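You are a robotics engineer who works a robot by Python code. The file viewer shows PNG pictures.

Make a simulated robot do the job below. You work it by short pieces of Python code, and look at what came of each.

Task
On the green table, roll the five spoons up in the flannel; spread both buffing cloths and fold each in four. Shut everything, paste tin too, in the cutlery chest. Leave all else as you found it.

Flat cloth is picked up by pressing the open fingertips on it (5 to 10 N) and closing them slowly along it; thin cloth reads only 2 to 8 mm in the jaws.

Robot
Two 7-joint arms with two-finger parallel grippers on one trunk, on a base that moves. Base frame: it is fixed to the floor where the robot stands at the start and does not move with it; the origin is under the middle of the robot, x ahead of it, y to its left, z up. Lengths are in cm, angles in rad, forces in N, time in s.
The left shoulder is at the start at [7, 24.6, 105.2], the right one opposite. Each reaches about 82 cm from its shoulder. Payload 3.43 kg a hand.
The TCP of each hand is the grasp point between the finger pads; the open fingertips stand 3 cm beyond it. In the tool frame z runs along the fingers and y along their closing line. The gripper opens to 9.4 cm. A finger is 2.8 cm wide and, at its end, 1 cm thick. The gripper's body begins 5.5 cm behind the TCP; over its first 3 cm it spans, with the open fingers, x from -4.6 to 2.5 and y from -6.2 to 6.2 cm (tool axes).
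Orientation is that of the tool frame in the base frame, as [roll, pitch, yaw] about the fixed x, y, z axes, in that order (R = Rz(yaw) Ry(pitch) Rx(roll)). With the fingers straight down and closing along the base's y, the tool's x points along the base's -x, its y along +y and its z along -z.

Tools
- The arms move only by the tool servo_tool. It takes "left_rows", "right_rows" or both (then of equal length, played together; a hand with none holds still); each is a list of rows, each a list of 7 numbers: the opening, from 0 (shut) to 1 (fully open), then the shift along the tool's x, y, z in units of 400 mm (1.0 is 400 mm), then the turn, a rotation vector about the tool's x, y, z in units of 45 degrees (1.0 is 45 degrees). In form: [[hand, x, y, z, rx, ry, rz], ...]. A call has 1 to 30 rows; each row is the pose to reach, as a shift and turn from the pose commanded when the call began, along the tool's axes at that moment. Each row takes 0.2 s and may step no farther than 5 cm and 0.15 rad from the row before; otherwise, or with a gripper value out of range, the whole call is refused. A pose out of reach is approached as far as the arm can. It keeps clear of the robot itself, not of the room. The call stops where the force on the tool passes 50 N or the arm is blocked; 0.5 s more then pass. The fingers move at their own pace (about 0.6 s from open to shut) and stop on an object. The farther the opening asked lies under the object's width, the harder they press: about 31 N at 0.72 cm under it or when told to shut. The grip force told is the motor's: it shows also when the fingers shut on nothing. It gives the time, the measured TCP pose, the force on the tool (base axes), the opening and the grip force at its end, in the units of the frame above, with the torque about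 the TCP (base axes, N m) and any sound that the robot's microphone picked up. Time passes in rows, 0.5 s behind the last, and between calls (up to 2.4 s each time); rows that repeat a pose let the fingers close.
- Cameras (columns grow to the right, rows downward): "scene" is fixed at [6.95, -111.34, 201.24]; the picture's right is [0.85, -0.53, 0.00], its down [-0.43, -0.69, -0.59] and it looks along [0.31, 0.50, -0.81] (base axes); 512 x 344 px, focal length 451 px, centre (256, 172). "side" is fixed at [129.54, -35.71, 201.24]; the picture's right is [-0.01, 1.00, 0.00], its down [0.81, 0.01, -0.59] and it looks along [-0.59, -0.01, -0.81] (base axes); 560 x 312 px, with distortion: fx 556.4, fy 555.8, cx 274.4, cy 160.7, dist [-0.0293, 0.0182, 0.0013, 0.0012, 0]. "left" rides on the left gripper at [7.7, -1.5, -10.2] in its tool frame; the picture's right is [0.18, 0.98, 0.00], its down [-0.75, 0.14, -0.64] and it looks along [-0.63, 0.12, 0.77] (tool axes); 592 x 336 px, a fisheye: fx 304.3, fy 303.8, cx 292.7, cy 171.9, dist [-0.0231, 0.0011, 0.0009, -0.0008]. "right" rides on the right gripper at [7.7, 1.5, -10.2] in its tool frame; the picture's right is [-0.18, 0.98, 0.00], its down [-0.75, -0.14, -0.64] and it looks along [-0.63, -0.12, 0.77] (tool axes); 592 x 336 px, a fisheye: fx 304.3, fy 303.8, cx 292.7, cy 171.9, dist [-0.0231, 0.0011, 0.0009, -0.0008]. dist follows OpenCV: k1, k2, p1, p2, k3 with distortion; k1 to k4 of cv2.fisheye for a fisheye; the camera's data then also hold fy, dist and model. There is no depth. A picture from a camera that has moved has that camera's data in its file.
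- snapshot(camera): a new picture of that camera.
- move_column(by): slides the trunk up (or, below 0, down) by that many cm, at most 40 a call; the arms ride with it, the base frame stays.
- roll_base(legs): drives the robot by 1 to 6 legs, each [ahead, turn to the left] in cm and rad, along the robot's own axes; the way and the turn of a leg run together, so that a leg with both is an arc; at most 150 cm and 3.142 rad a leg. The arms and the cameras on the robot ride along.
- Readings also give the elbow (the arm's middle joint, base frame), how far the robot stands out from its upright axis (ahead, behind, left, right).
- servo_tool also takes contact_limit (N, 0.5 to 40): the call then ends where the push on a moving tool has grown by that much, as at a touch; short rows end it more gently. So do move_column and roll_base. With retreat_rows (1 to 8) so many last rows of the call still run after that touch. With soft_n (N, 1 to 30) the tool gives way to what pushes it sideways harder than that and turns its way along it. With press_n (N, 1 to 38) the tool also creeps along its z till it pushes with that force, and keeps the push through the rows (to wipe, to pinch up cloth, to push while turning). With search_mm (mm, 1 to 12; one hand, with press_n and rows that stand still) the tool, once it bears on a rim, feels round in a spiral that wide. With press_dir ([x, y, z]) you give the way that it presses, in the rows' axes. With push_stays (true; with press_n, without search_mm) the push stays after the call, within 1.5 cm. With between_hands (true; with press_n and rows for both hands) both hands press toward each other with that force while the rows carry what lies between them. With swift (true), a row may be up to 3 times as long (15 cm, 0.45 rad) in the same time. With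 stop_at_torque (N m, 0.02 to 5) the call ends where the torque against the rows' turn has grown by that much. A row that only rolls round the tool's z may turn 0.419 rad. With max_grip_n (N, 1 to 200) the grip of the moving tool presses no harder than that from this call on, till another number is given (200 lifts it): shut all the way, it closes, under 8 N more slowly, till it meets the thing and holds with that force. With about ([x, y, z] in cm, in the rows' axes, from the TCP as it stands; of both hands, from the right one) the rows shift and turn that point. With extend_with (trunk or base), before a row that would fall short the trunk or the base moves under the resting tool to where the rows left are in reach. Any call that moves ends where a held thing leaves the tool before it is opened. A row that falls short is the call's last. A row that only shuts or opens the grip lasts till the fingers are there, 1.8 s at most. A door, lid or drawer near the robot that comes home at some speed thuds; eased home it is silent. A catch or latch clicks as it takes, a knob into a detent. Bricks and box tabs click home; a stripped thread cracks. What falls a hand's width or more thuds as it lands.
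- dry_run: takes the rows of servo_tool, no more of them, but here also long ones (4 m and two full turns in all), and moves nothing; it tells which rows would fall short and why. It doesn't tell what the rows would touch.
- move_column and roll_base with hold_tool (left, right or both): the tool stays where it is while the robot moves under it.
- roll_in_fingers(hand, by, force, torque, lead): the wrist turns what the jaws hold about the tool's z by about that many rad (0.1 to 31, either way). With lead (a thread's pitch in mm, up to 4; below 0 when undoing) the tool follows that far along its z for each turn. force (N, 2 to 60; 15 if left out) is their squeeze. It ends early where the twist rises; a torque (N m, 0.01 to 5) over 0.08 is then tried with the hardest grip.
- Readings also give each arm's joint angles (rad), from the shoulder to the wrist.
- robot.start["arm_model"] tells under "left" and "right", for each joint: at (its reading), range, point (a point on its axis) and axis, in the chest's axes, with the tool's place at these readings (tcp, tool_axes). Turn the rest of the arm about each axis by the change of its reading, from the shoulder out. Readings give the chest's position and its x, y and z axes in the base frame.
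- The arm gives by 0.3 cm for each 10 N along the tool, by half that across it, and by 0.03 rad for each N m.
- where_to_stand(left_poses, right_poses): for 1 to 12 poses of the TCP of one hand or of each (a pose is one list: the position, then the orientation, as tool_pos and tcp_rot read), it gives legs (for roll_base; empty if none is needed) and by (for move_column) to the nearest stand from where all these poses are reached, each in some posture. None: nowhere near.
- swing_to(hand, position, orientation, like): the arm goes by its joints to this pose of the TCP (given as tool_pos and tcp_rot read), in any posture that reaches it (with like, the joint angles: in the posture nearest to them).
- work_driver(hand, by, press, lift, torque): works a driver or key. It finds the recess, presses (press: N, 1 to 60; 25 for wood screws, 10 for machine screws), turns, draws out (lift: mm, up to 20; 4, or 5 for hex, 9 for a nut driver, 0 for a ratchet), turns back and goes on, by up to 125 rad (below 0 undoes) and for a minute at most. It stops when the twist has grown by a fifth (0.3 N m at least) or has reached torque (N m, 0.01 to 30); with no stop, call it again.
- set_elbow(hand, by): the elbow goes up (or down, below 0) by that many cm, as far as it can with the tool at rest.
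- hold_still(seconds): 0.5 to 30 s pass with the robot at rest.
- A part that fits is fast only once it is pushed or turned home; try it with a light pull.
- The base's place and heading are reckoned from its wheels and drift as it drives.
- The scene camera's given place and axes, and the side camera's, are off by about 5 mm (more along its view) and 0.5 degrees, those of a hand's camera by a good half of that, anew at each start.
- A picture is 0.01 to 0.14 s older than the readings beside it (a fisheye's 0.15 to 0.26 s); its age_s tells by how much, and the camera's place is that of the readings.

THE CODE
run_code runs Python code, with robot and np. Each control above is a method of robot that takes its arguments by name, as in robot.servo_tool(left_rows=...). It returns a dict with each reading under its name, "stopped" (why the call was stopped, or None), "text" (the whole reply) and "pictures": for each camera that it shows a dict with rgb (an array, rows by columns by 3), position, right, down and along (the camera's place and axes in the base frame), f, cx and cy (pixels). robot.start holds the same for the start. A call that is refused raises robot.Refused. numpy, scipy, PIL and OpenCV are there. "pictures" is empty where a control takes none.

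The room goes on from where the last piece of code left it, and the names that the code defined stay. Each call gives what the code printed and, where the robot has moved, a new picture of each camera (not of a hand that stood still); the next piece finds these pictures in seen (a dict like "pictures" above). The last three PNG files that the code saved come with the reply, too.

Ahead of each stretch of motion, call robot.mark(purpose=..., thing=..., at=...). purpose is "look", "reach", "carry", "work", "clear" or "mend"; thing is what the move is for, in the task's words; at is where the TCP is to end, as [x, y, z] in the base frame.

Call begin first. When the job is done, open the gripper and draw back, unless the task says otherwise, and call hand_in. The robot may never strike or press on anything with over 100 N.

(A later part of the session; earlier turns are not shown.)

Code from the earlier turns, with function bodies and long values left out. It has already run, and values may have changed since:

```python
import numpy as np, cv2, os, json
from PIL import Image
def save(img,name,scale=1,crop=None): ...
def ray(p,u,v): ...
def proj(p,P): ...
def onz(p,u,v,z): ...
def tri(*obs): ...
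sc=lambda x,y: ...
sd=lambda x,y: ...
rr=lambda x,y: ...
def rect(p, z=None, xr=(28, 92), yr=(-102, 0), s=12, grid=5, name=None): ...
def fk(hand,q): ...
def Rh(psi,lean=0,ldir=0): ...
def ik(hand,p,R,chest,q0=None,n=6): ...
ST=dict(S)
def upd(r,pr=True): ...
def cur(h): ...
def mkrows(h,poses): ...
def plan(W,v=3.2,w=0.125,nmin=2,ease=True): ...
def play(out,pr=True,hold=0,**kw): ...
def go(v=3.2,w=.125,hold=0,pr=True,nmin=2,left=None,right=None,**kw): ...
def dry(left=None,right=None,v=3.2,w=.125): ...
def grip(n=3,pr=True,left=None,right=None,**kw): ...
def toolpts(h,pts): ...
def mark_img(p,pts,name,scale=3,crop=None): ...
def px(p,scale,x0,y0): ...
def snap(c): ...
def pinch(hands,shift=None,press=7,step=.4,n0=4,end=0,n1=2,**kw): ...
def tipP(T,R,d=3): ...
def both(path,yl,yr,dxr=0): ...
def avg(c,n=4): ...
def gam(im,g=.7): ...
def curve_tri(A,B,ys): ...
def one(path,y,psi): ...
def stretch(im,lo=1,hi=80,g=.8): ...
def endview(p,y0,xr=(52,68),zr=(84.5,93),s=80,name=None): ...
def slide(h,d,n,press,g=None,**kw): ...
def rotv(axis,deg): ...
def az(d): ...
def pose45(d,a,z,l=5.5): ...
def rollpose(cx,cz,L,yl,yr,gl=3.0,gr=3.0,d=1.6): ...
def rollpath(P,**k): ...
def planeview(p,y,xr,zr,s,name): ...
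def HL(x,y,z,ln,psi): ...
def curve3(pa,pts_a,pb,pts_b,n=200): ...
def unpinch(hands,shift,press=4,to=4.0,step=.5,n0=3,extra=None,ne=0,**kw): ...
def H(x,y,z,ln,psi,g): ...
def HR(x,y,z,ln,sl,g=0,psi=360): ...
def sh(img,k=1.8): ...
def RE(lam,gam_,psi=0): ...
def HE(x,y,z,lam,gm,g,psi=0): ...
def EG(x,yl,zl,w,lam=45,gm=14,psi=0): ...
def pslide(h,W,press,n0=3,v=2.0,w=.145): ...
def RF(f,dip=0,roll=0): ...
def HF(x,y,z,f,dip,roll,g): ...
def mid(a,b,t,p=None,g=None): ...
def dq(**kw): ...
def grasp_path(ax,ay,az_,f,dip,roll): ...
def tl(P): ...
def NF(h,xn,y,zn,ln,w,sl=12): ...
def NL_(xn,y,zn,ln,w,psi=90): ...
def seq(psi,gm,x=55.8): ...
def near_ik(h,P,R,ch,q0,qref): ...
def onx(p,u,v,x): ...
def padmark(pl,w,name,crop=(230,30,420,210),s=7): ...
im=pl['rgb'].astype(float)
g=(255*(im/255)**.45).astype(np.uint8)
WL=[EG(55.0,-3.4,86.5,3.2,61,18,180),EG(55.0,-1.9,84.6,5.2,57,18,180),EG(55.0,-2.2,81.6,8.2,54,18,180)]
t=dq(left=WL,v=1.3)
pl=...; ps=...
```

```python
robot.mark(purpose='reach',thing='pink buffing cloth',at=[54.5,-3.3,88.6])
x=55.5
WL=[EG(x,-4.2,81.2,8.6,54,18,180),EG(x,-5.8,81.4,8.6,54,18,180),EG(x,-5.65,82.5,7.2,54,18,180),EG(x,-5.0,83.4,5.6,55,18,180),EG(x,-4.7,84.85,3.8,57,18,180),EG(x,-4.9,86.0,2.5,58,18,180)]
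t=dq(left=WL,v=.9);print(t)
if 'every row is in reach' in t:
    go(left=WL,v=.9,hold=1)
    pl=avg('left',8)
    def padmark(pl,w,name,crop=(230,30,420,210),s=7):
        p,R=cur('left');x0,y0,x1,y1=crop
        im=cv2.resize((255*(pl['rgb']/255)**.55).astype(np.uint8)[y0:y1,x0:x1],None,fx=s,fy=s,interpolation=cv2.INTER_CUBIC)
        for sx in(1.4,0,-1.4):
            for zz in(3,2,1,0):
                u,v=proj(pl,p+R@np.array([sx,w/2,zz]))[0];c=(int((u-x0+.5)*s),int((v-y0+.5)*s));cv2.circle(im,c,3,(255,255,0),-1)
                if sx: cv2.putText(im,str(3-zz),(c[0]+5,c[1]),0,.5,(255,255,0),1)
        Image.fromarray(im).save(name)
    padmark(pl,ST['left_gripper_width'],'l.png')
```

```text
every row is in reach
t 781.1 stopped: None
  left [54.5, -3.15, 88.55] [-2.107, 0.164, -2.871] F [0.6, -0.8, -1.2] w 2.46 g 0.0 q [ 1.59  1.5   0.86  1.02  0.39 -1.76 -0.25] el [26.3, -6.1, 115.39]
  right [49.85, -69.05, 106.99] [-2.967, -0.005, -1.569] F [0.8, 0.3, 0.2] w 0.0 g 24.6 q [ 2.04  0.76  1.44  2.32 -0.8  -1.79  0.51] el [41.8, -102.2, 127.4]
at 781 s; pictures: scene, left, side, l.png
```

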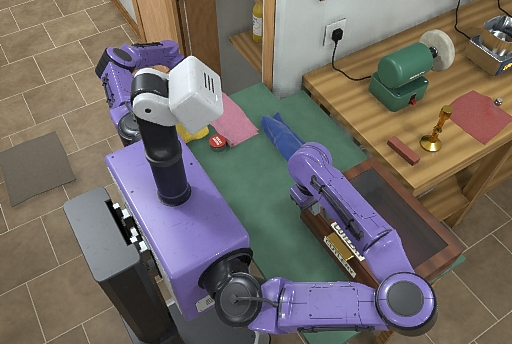

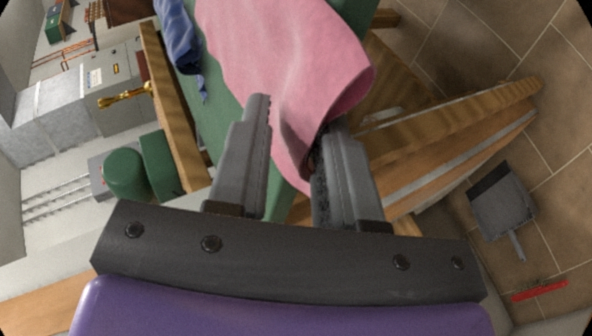

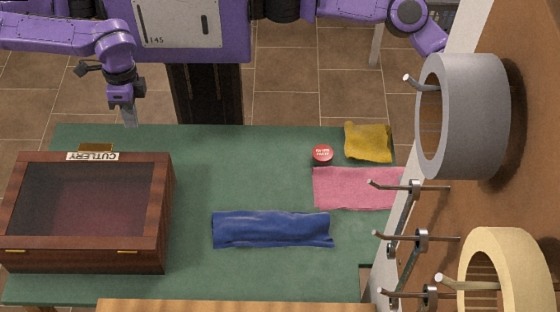

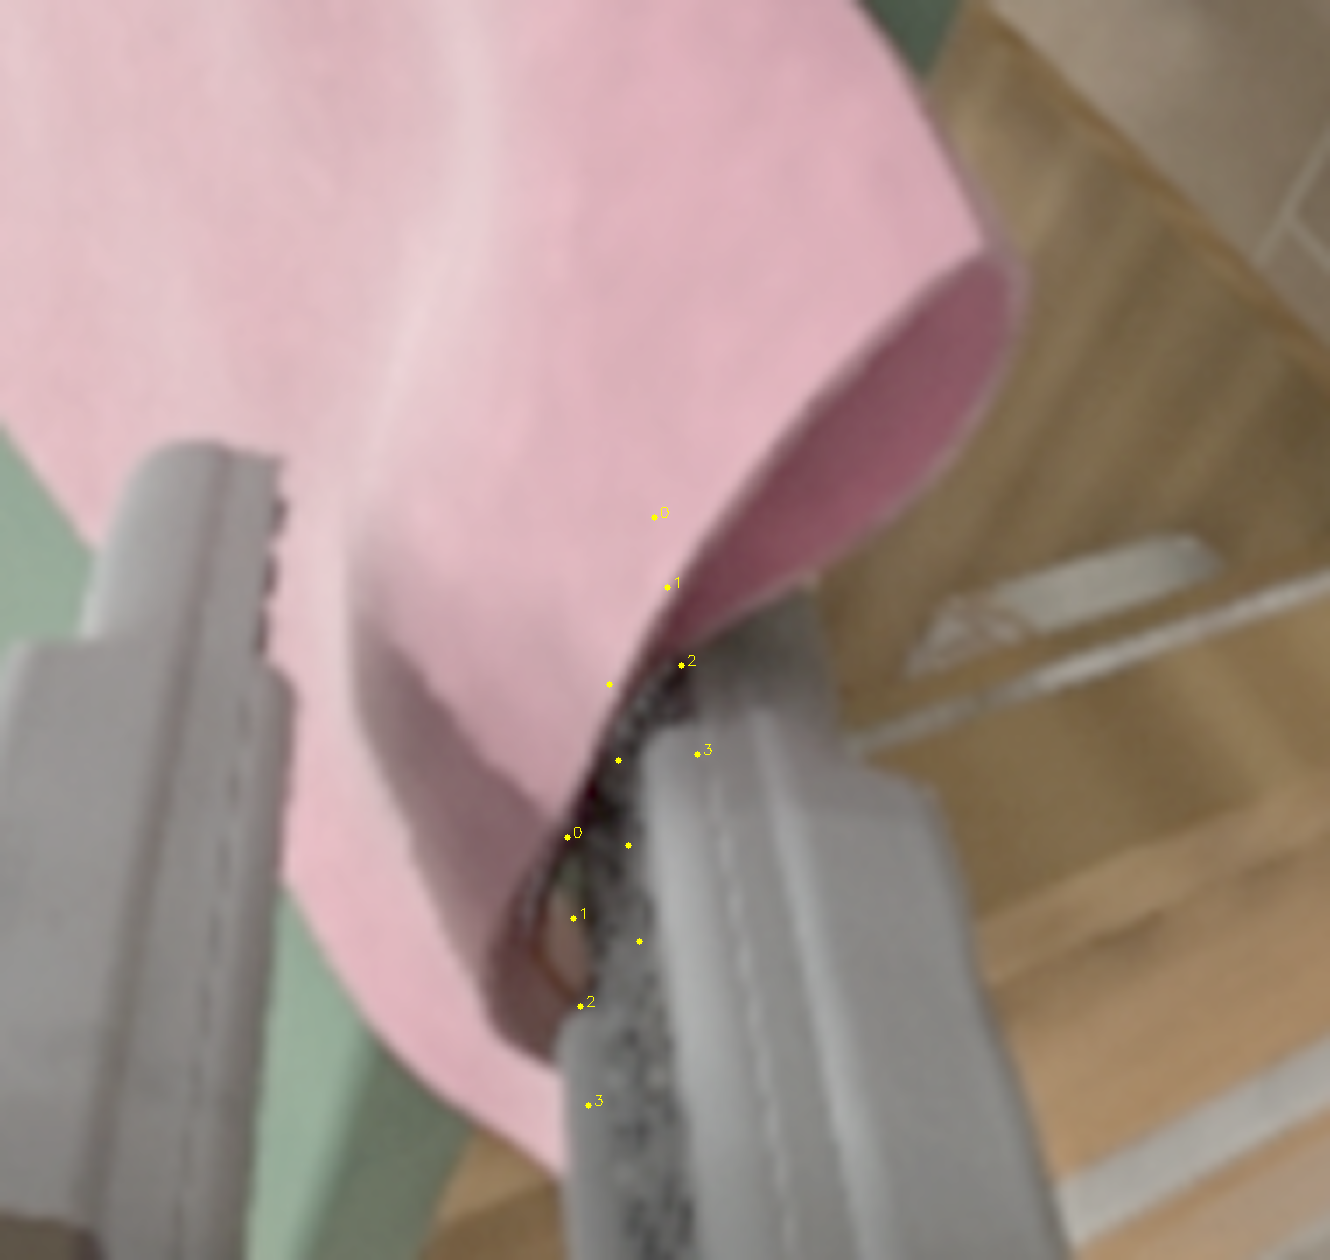

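```python
gm=11
WL=[EG(55.3,-5.1,86.5,1.7,57,gm+2,180),EG(55.25,-5.2,86.85,.9,56,gm,180),EG(55.25,-5.3,87.1,0,56,gm,180)]
t=dq(left=WL,v=.5,w=.06);print(t)
if 'every row is in reach' in t:
    go(left=WL,v=.5,w=.06,hold=3)
    pl=avg('left',8)
    save((255*(pl['rgb']/255)**.7).astype(np.uint8),'l.png',5,(170,0,450,230))
```

```text
every row is in reach
t 782.7 stopped: None
  left [54.76, -2.88, 88.75] [-2.152, 0.105, -2.984] F [0.1, -0.9, -0.9] w 0.64 g 5.3 q [ 1.58  1.41  0.84  0.92  0.41 -1.9  -0.18] el [29.0, -6.7, 115.3]
  right [49.86, -69.04, 106.99] [-2.967, -0.005, -1.569] F [0.8, 0.8, 0.0] w 0.0 g 24.2 q [ 2.04  0.76  1.44  2.32 -0.8  -1.79  0.51] el [41.8, -102.2, 127.4]
at 783 s; pictures: scene, left, side, l.png
```

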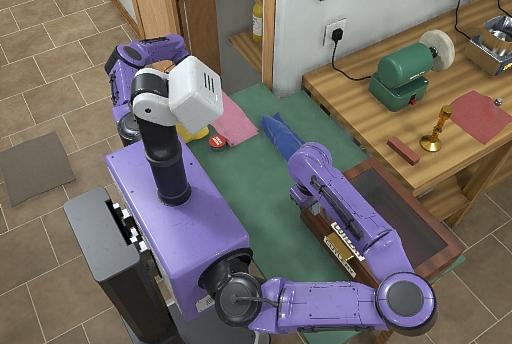

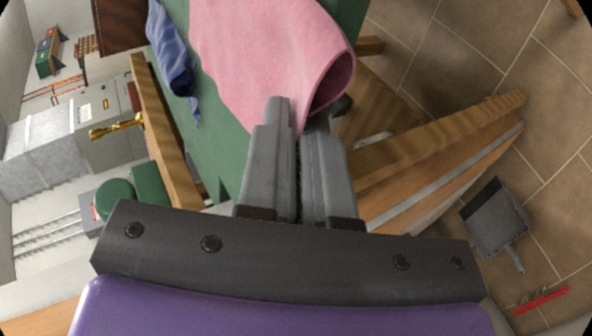

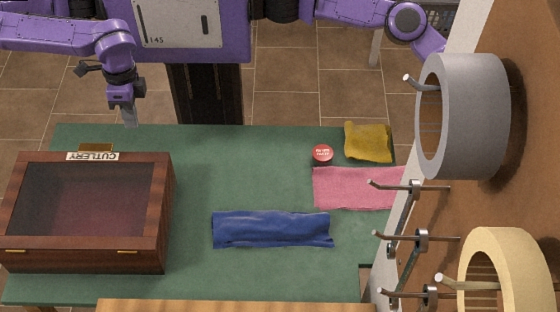

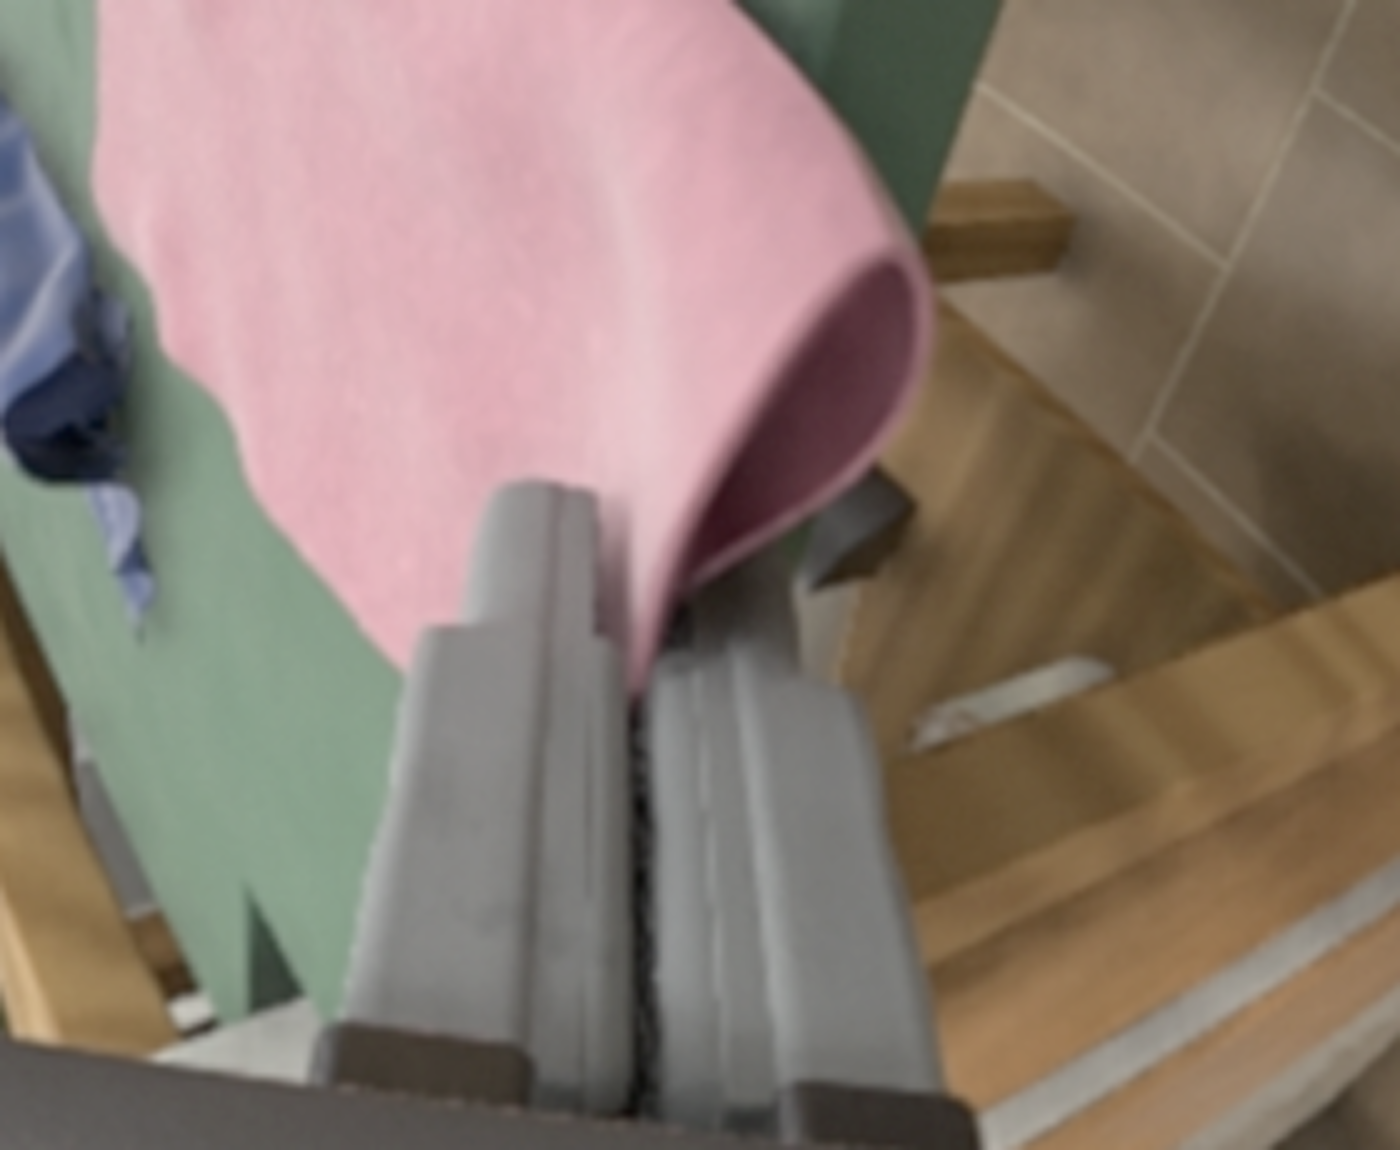

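```python
robot.mark(purpose='work',thing='pink buffing cloth',at=[54.5,-26,90.4])
W3=[HE(55.25,-6.2,90.8,42,gm,0,180),HE(55.2,-9.5,94.5,22,gm,0,180),HE(55.1,-14.8,96.0,0,gm,0,180),HE(55.05,-20,94.2,-18,gm,0,180),HE(55,-23.2,91.0,-30,gm,0,180),HE(55,-24.3,88.4,-36,gm,0,180)]
t=dq(left=W3,v=2);print(t)
if 'every row is in reach' in t:
    go(left=W3,v=2,hold=1)
    pl=avg('left',5);ps=avg('side',6)
    save(sh(pl['rgb']),'l.png',3)
    a=rect(pl,86.6,(42,68),(-34,-8),32,2);b=rect(ps,86.6,(42,68),(-34,-8),32,2)
    Image.fromarray(np.hstack([sh(a),sh(b)])).save('b0.png')
```

```text
every row is in reach
t 787.0 stopped: None
  left [54.47, -25.98, 90.8] [2.508, 0.157, 3.03] F [0.0, 1.8, -0.1] w 0.64 g 5.1 q [ 1.61  1.2   1.15  2.3  -1.47 -2.21  1.9 ] el [35.3, -9.0, 116.3]
  right [49.87, -69.06, 106.98] [-2.967, -0.005, -1.569] F [0.5, 0.5, 0.0] w 0.0 g 24.3 q [ 2.05  0.76  1.44  2.32 -0.79 -1.79  0.51] el [41.7, -102.2, 127.2]
at 787 s; pictures: scene, left, side, l.png, b0.png
```

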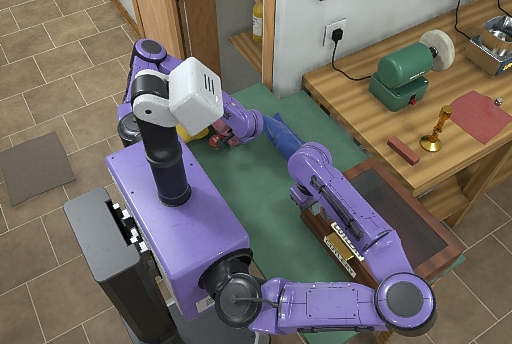

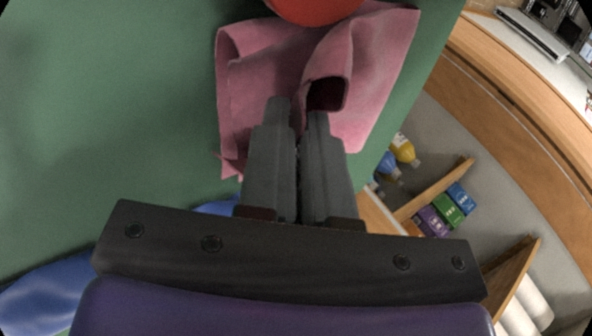

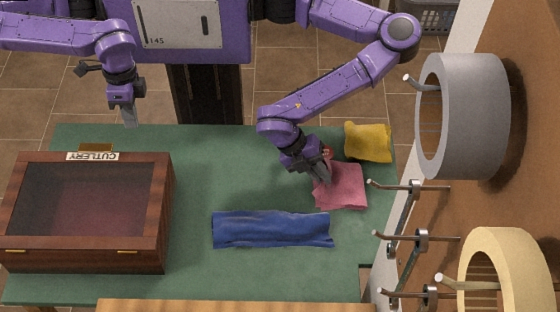

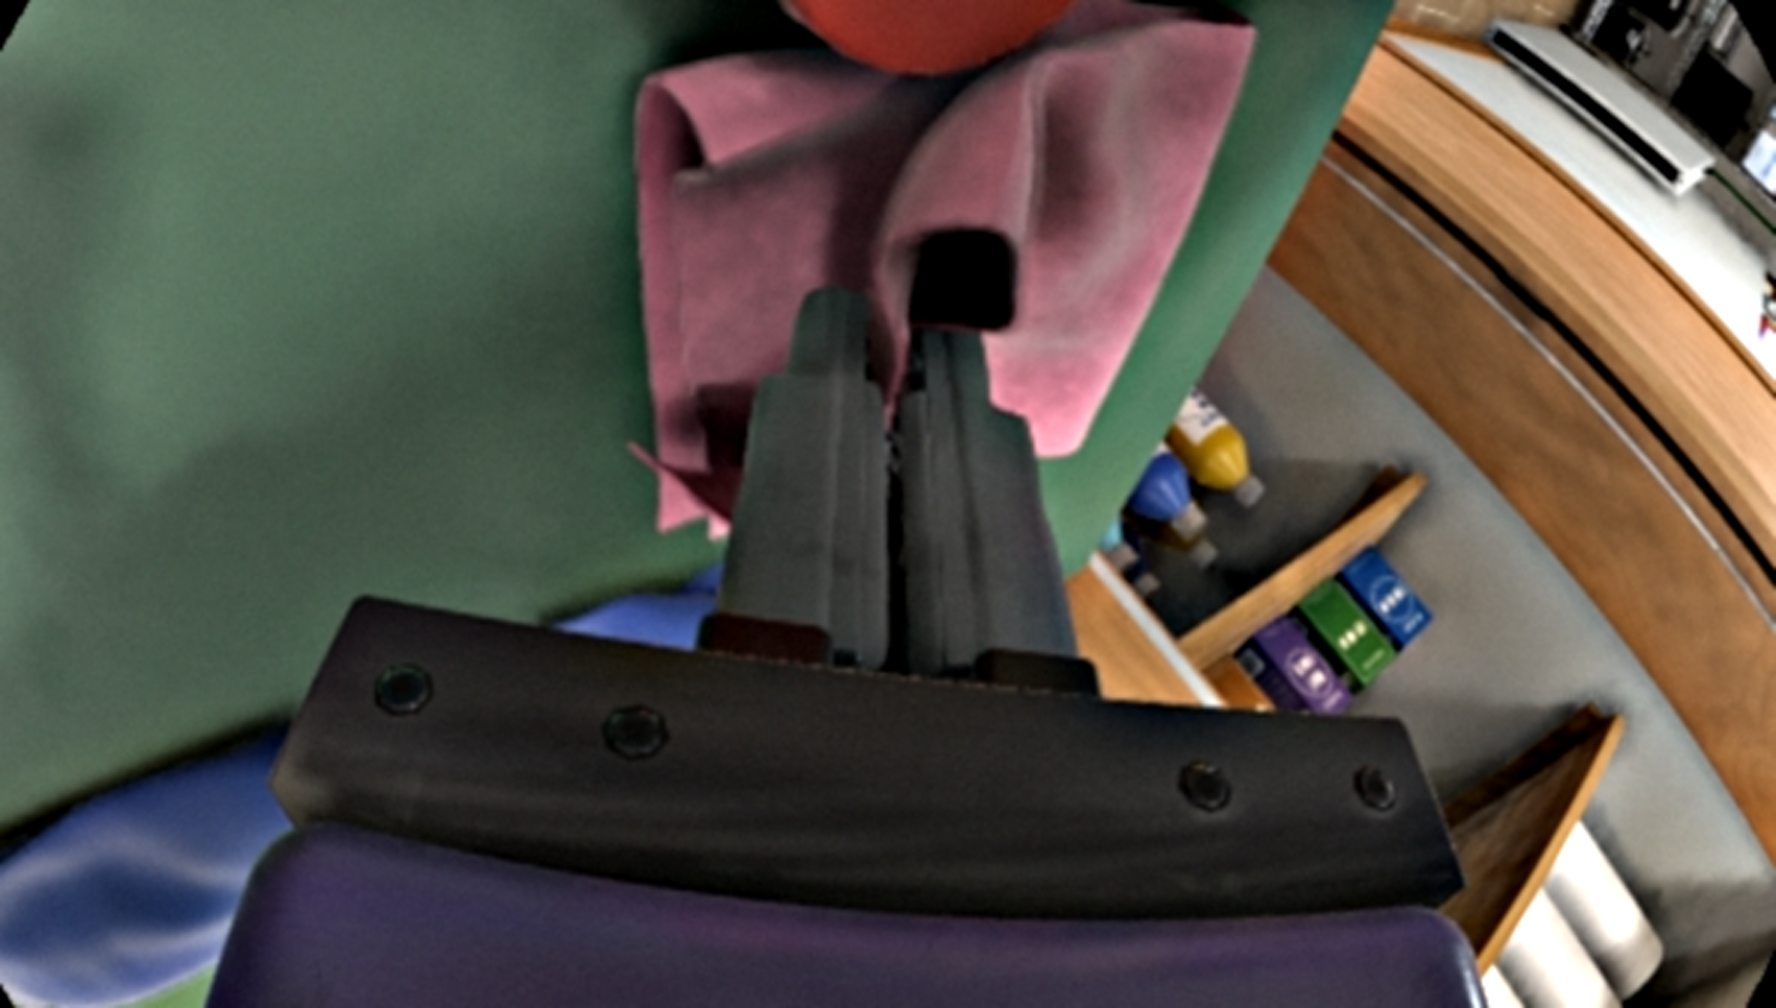

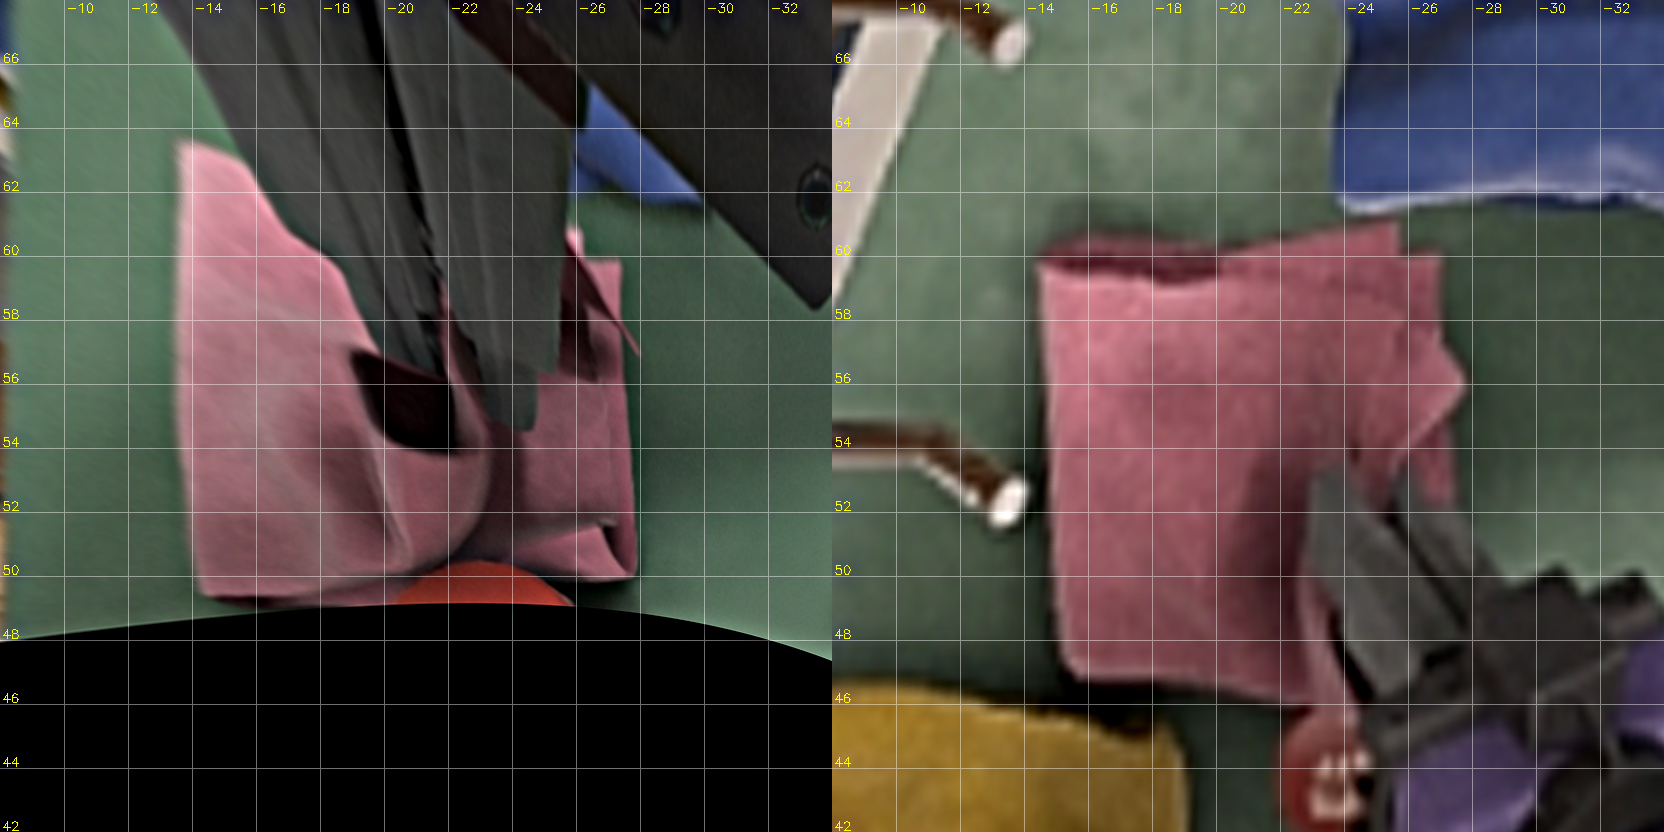

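```python
WL=[HE(54.9,-25.4,88.1,-30,8,2.2,180),HE(54.3,-27.0,87.8,-14,4,3.4,180),HE(54,-28.3,87.6,-2,0,3.8,180),HE(54,-27.5,90.5,0,0,4.4,180),HE(54.2,-24,92,0,0,5.5,180)]
t=dq(left=WL,v=1.4);print(t)
if 'every row is in reach' in t:
    go(left=WL,v=1.4,hold=1)
    pl=avg('left',5);ps=avg('side',6)
    save((255*(pl['rgb']/255)**.8).astype(np.uint8),'l.png',3)
    a=rect(pl,86.8,(42,68),(-34,-8),32,2);b=rect(ps,86.8,(42,68),(-34,-8),32,2)
    Image.fromarray(np.hstack([sh(a),sh(b)])).save('b0.png')
```

```text
every row is in reach
t 792.5 stopped: None
  left [54.12, -24.09, 94.96] [3.138, 0.0, 3.14] F [-0.6, -0.2, 0.3] w 5.36 g 0.1 q [ 1.72  1.54  1.32  2.19 -1.06 -1.8   1.22] el [26.0, -6.0, 116.8]
  right [49.85, -69.04, 106.99] [-2.967, -0.005, -1.569] F [0.5, 0.2, 0.0] w 0.0 g 24.1 q [ 2.05  0.76  1.44  2.32 -0.79 -1.79  0.51] el [41.7, -102.2, 127.2]
at 792 s; pictures: scene, left, side, l.png, b0.png
```

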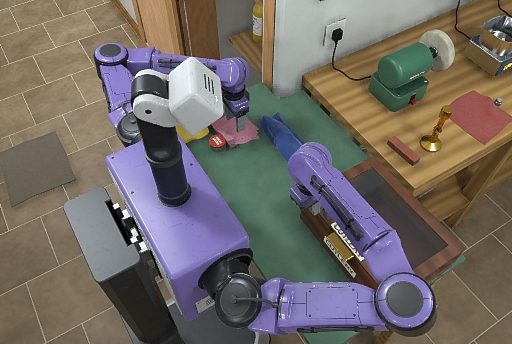

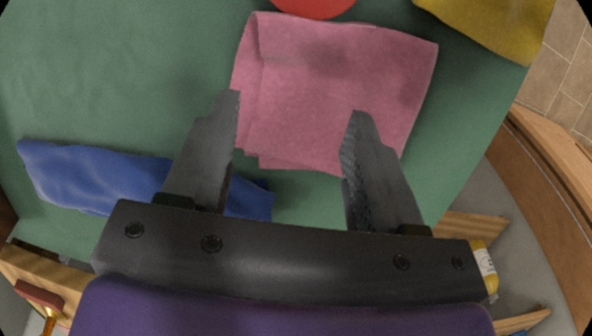

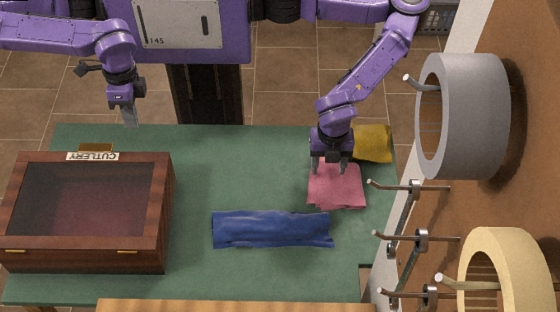

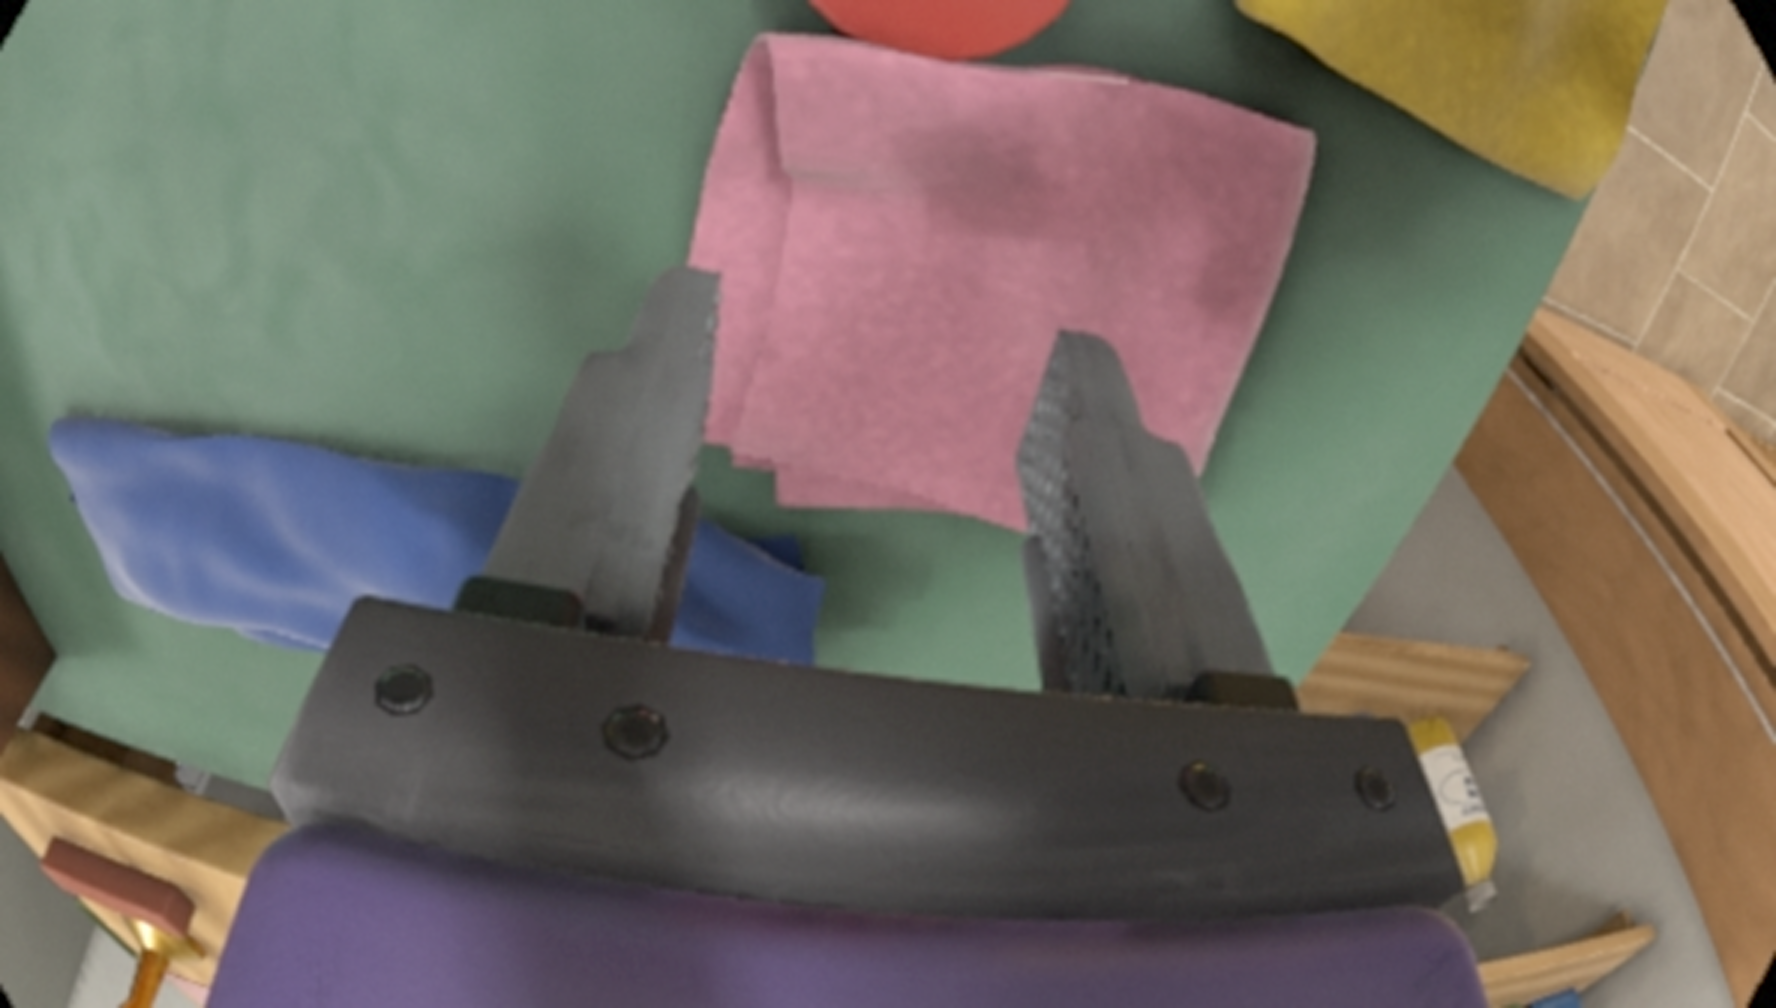

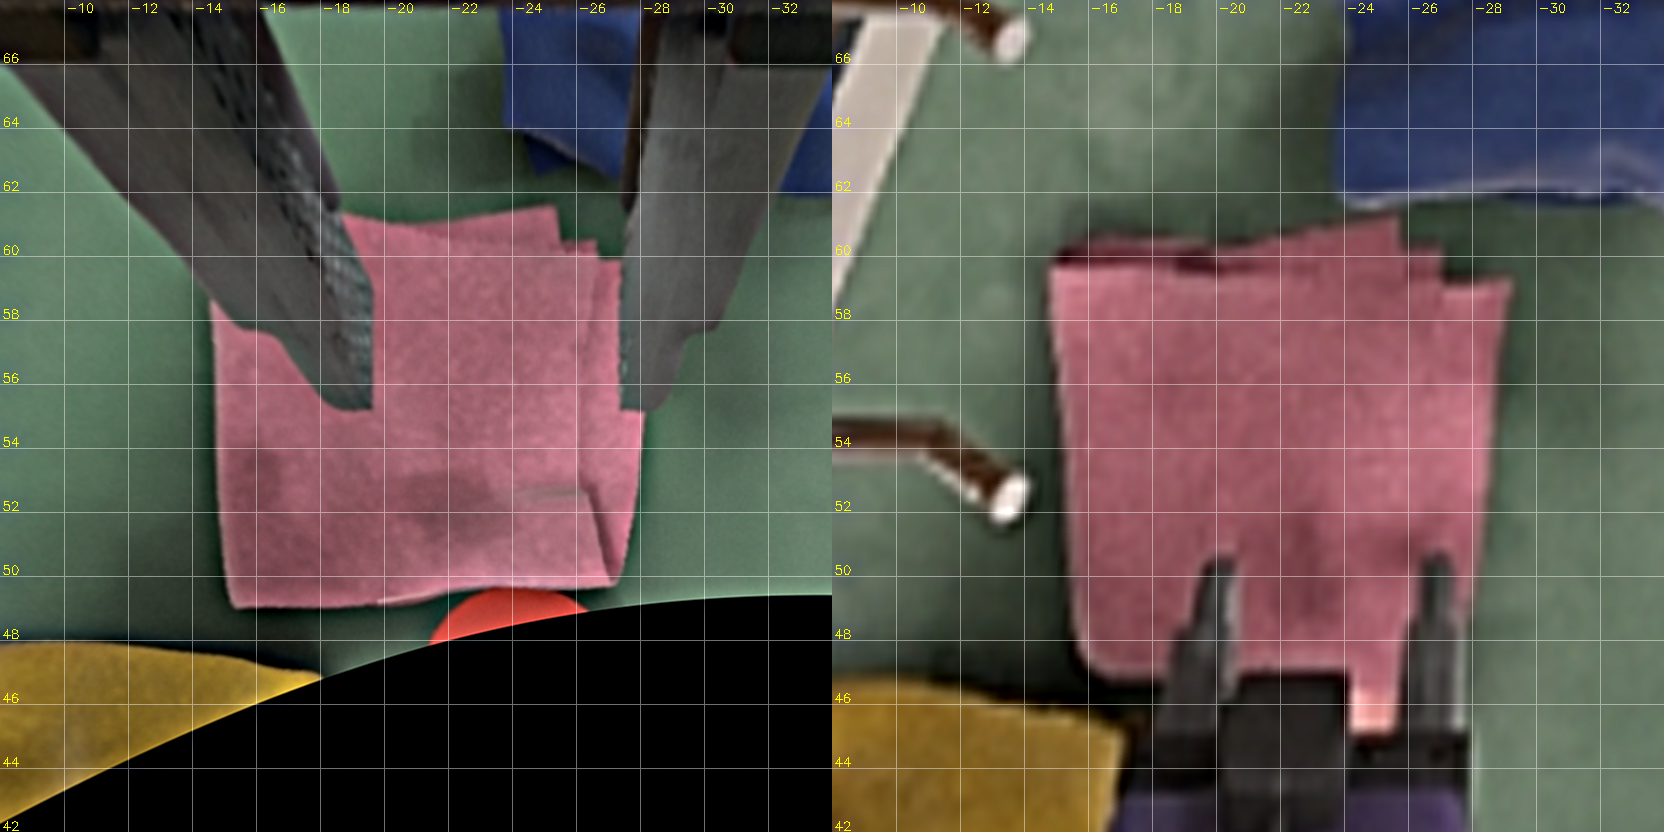

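```python
ps=avg('side',8);pc=avg('scene',8);pr_=avg('right',5)
save(sh(ps['rgb']),'s.png',8,(0,130,190,290))
save(sh(pc['rgb']),'c.png',8,(290,150,480,325))
save(sh(pr_['rgb']),'r.png',3)
```

```text
at 792 s; pictures: s.png, c.png, r.png
```

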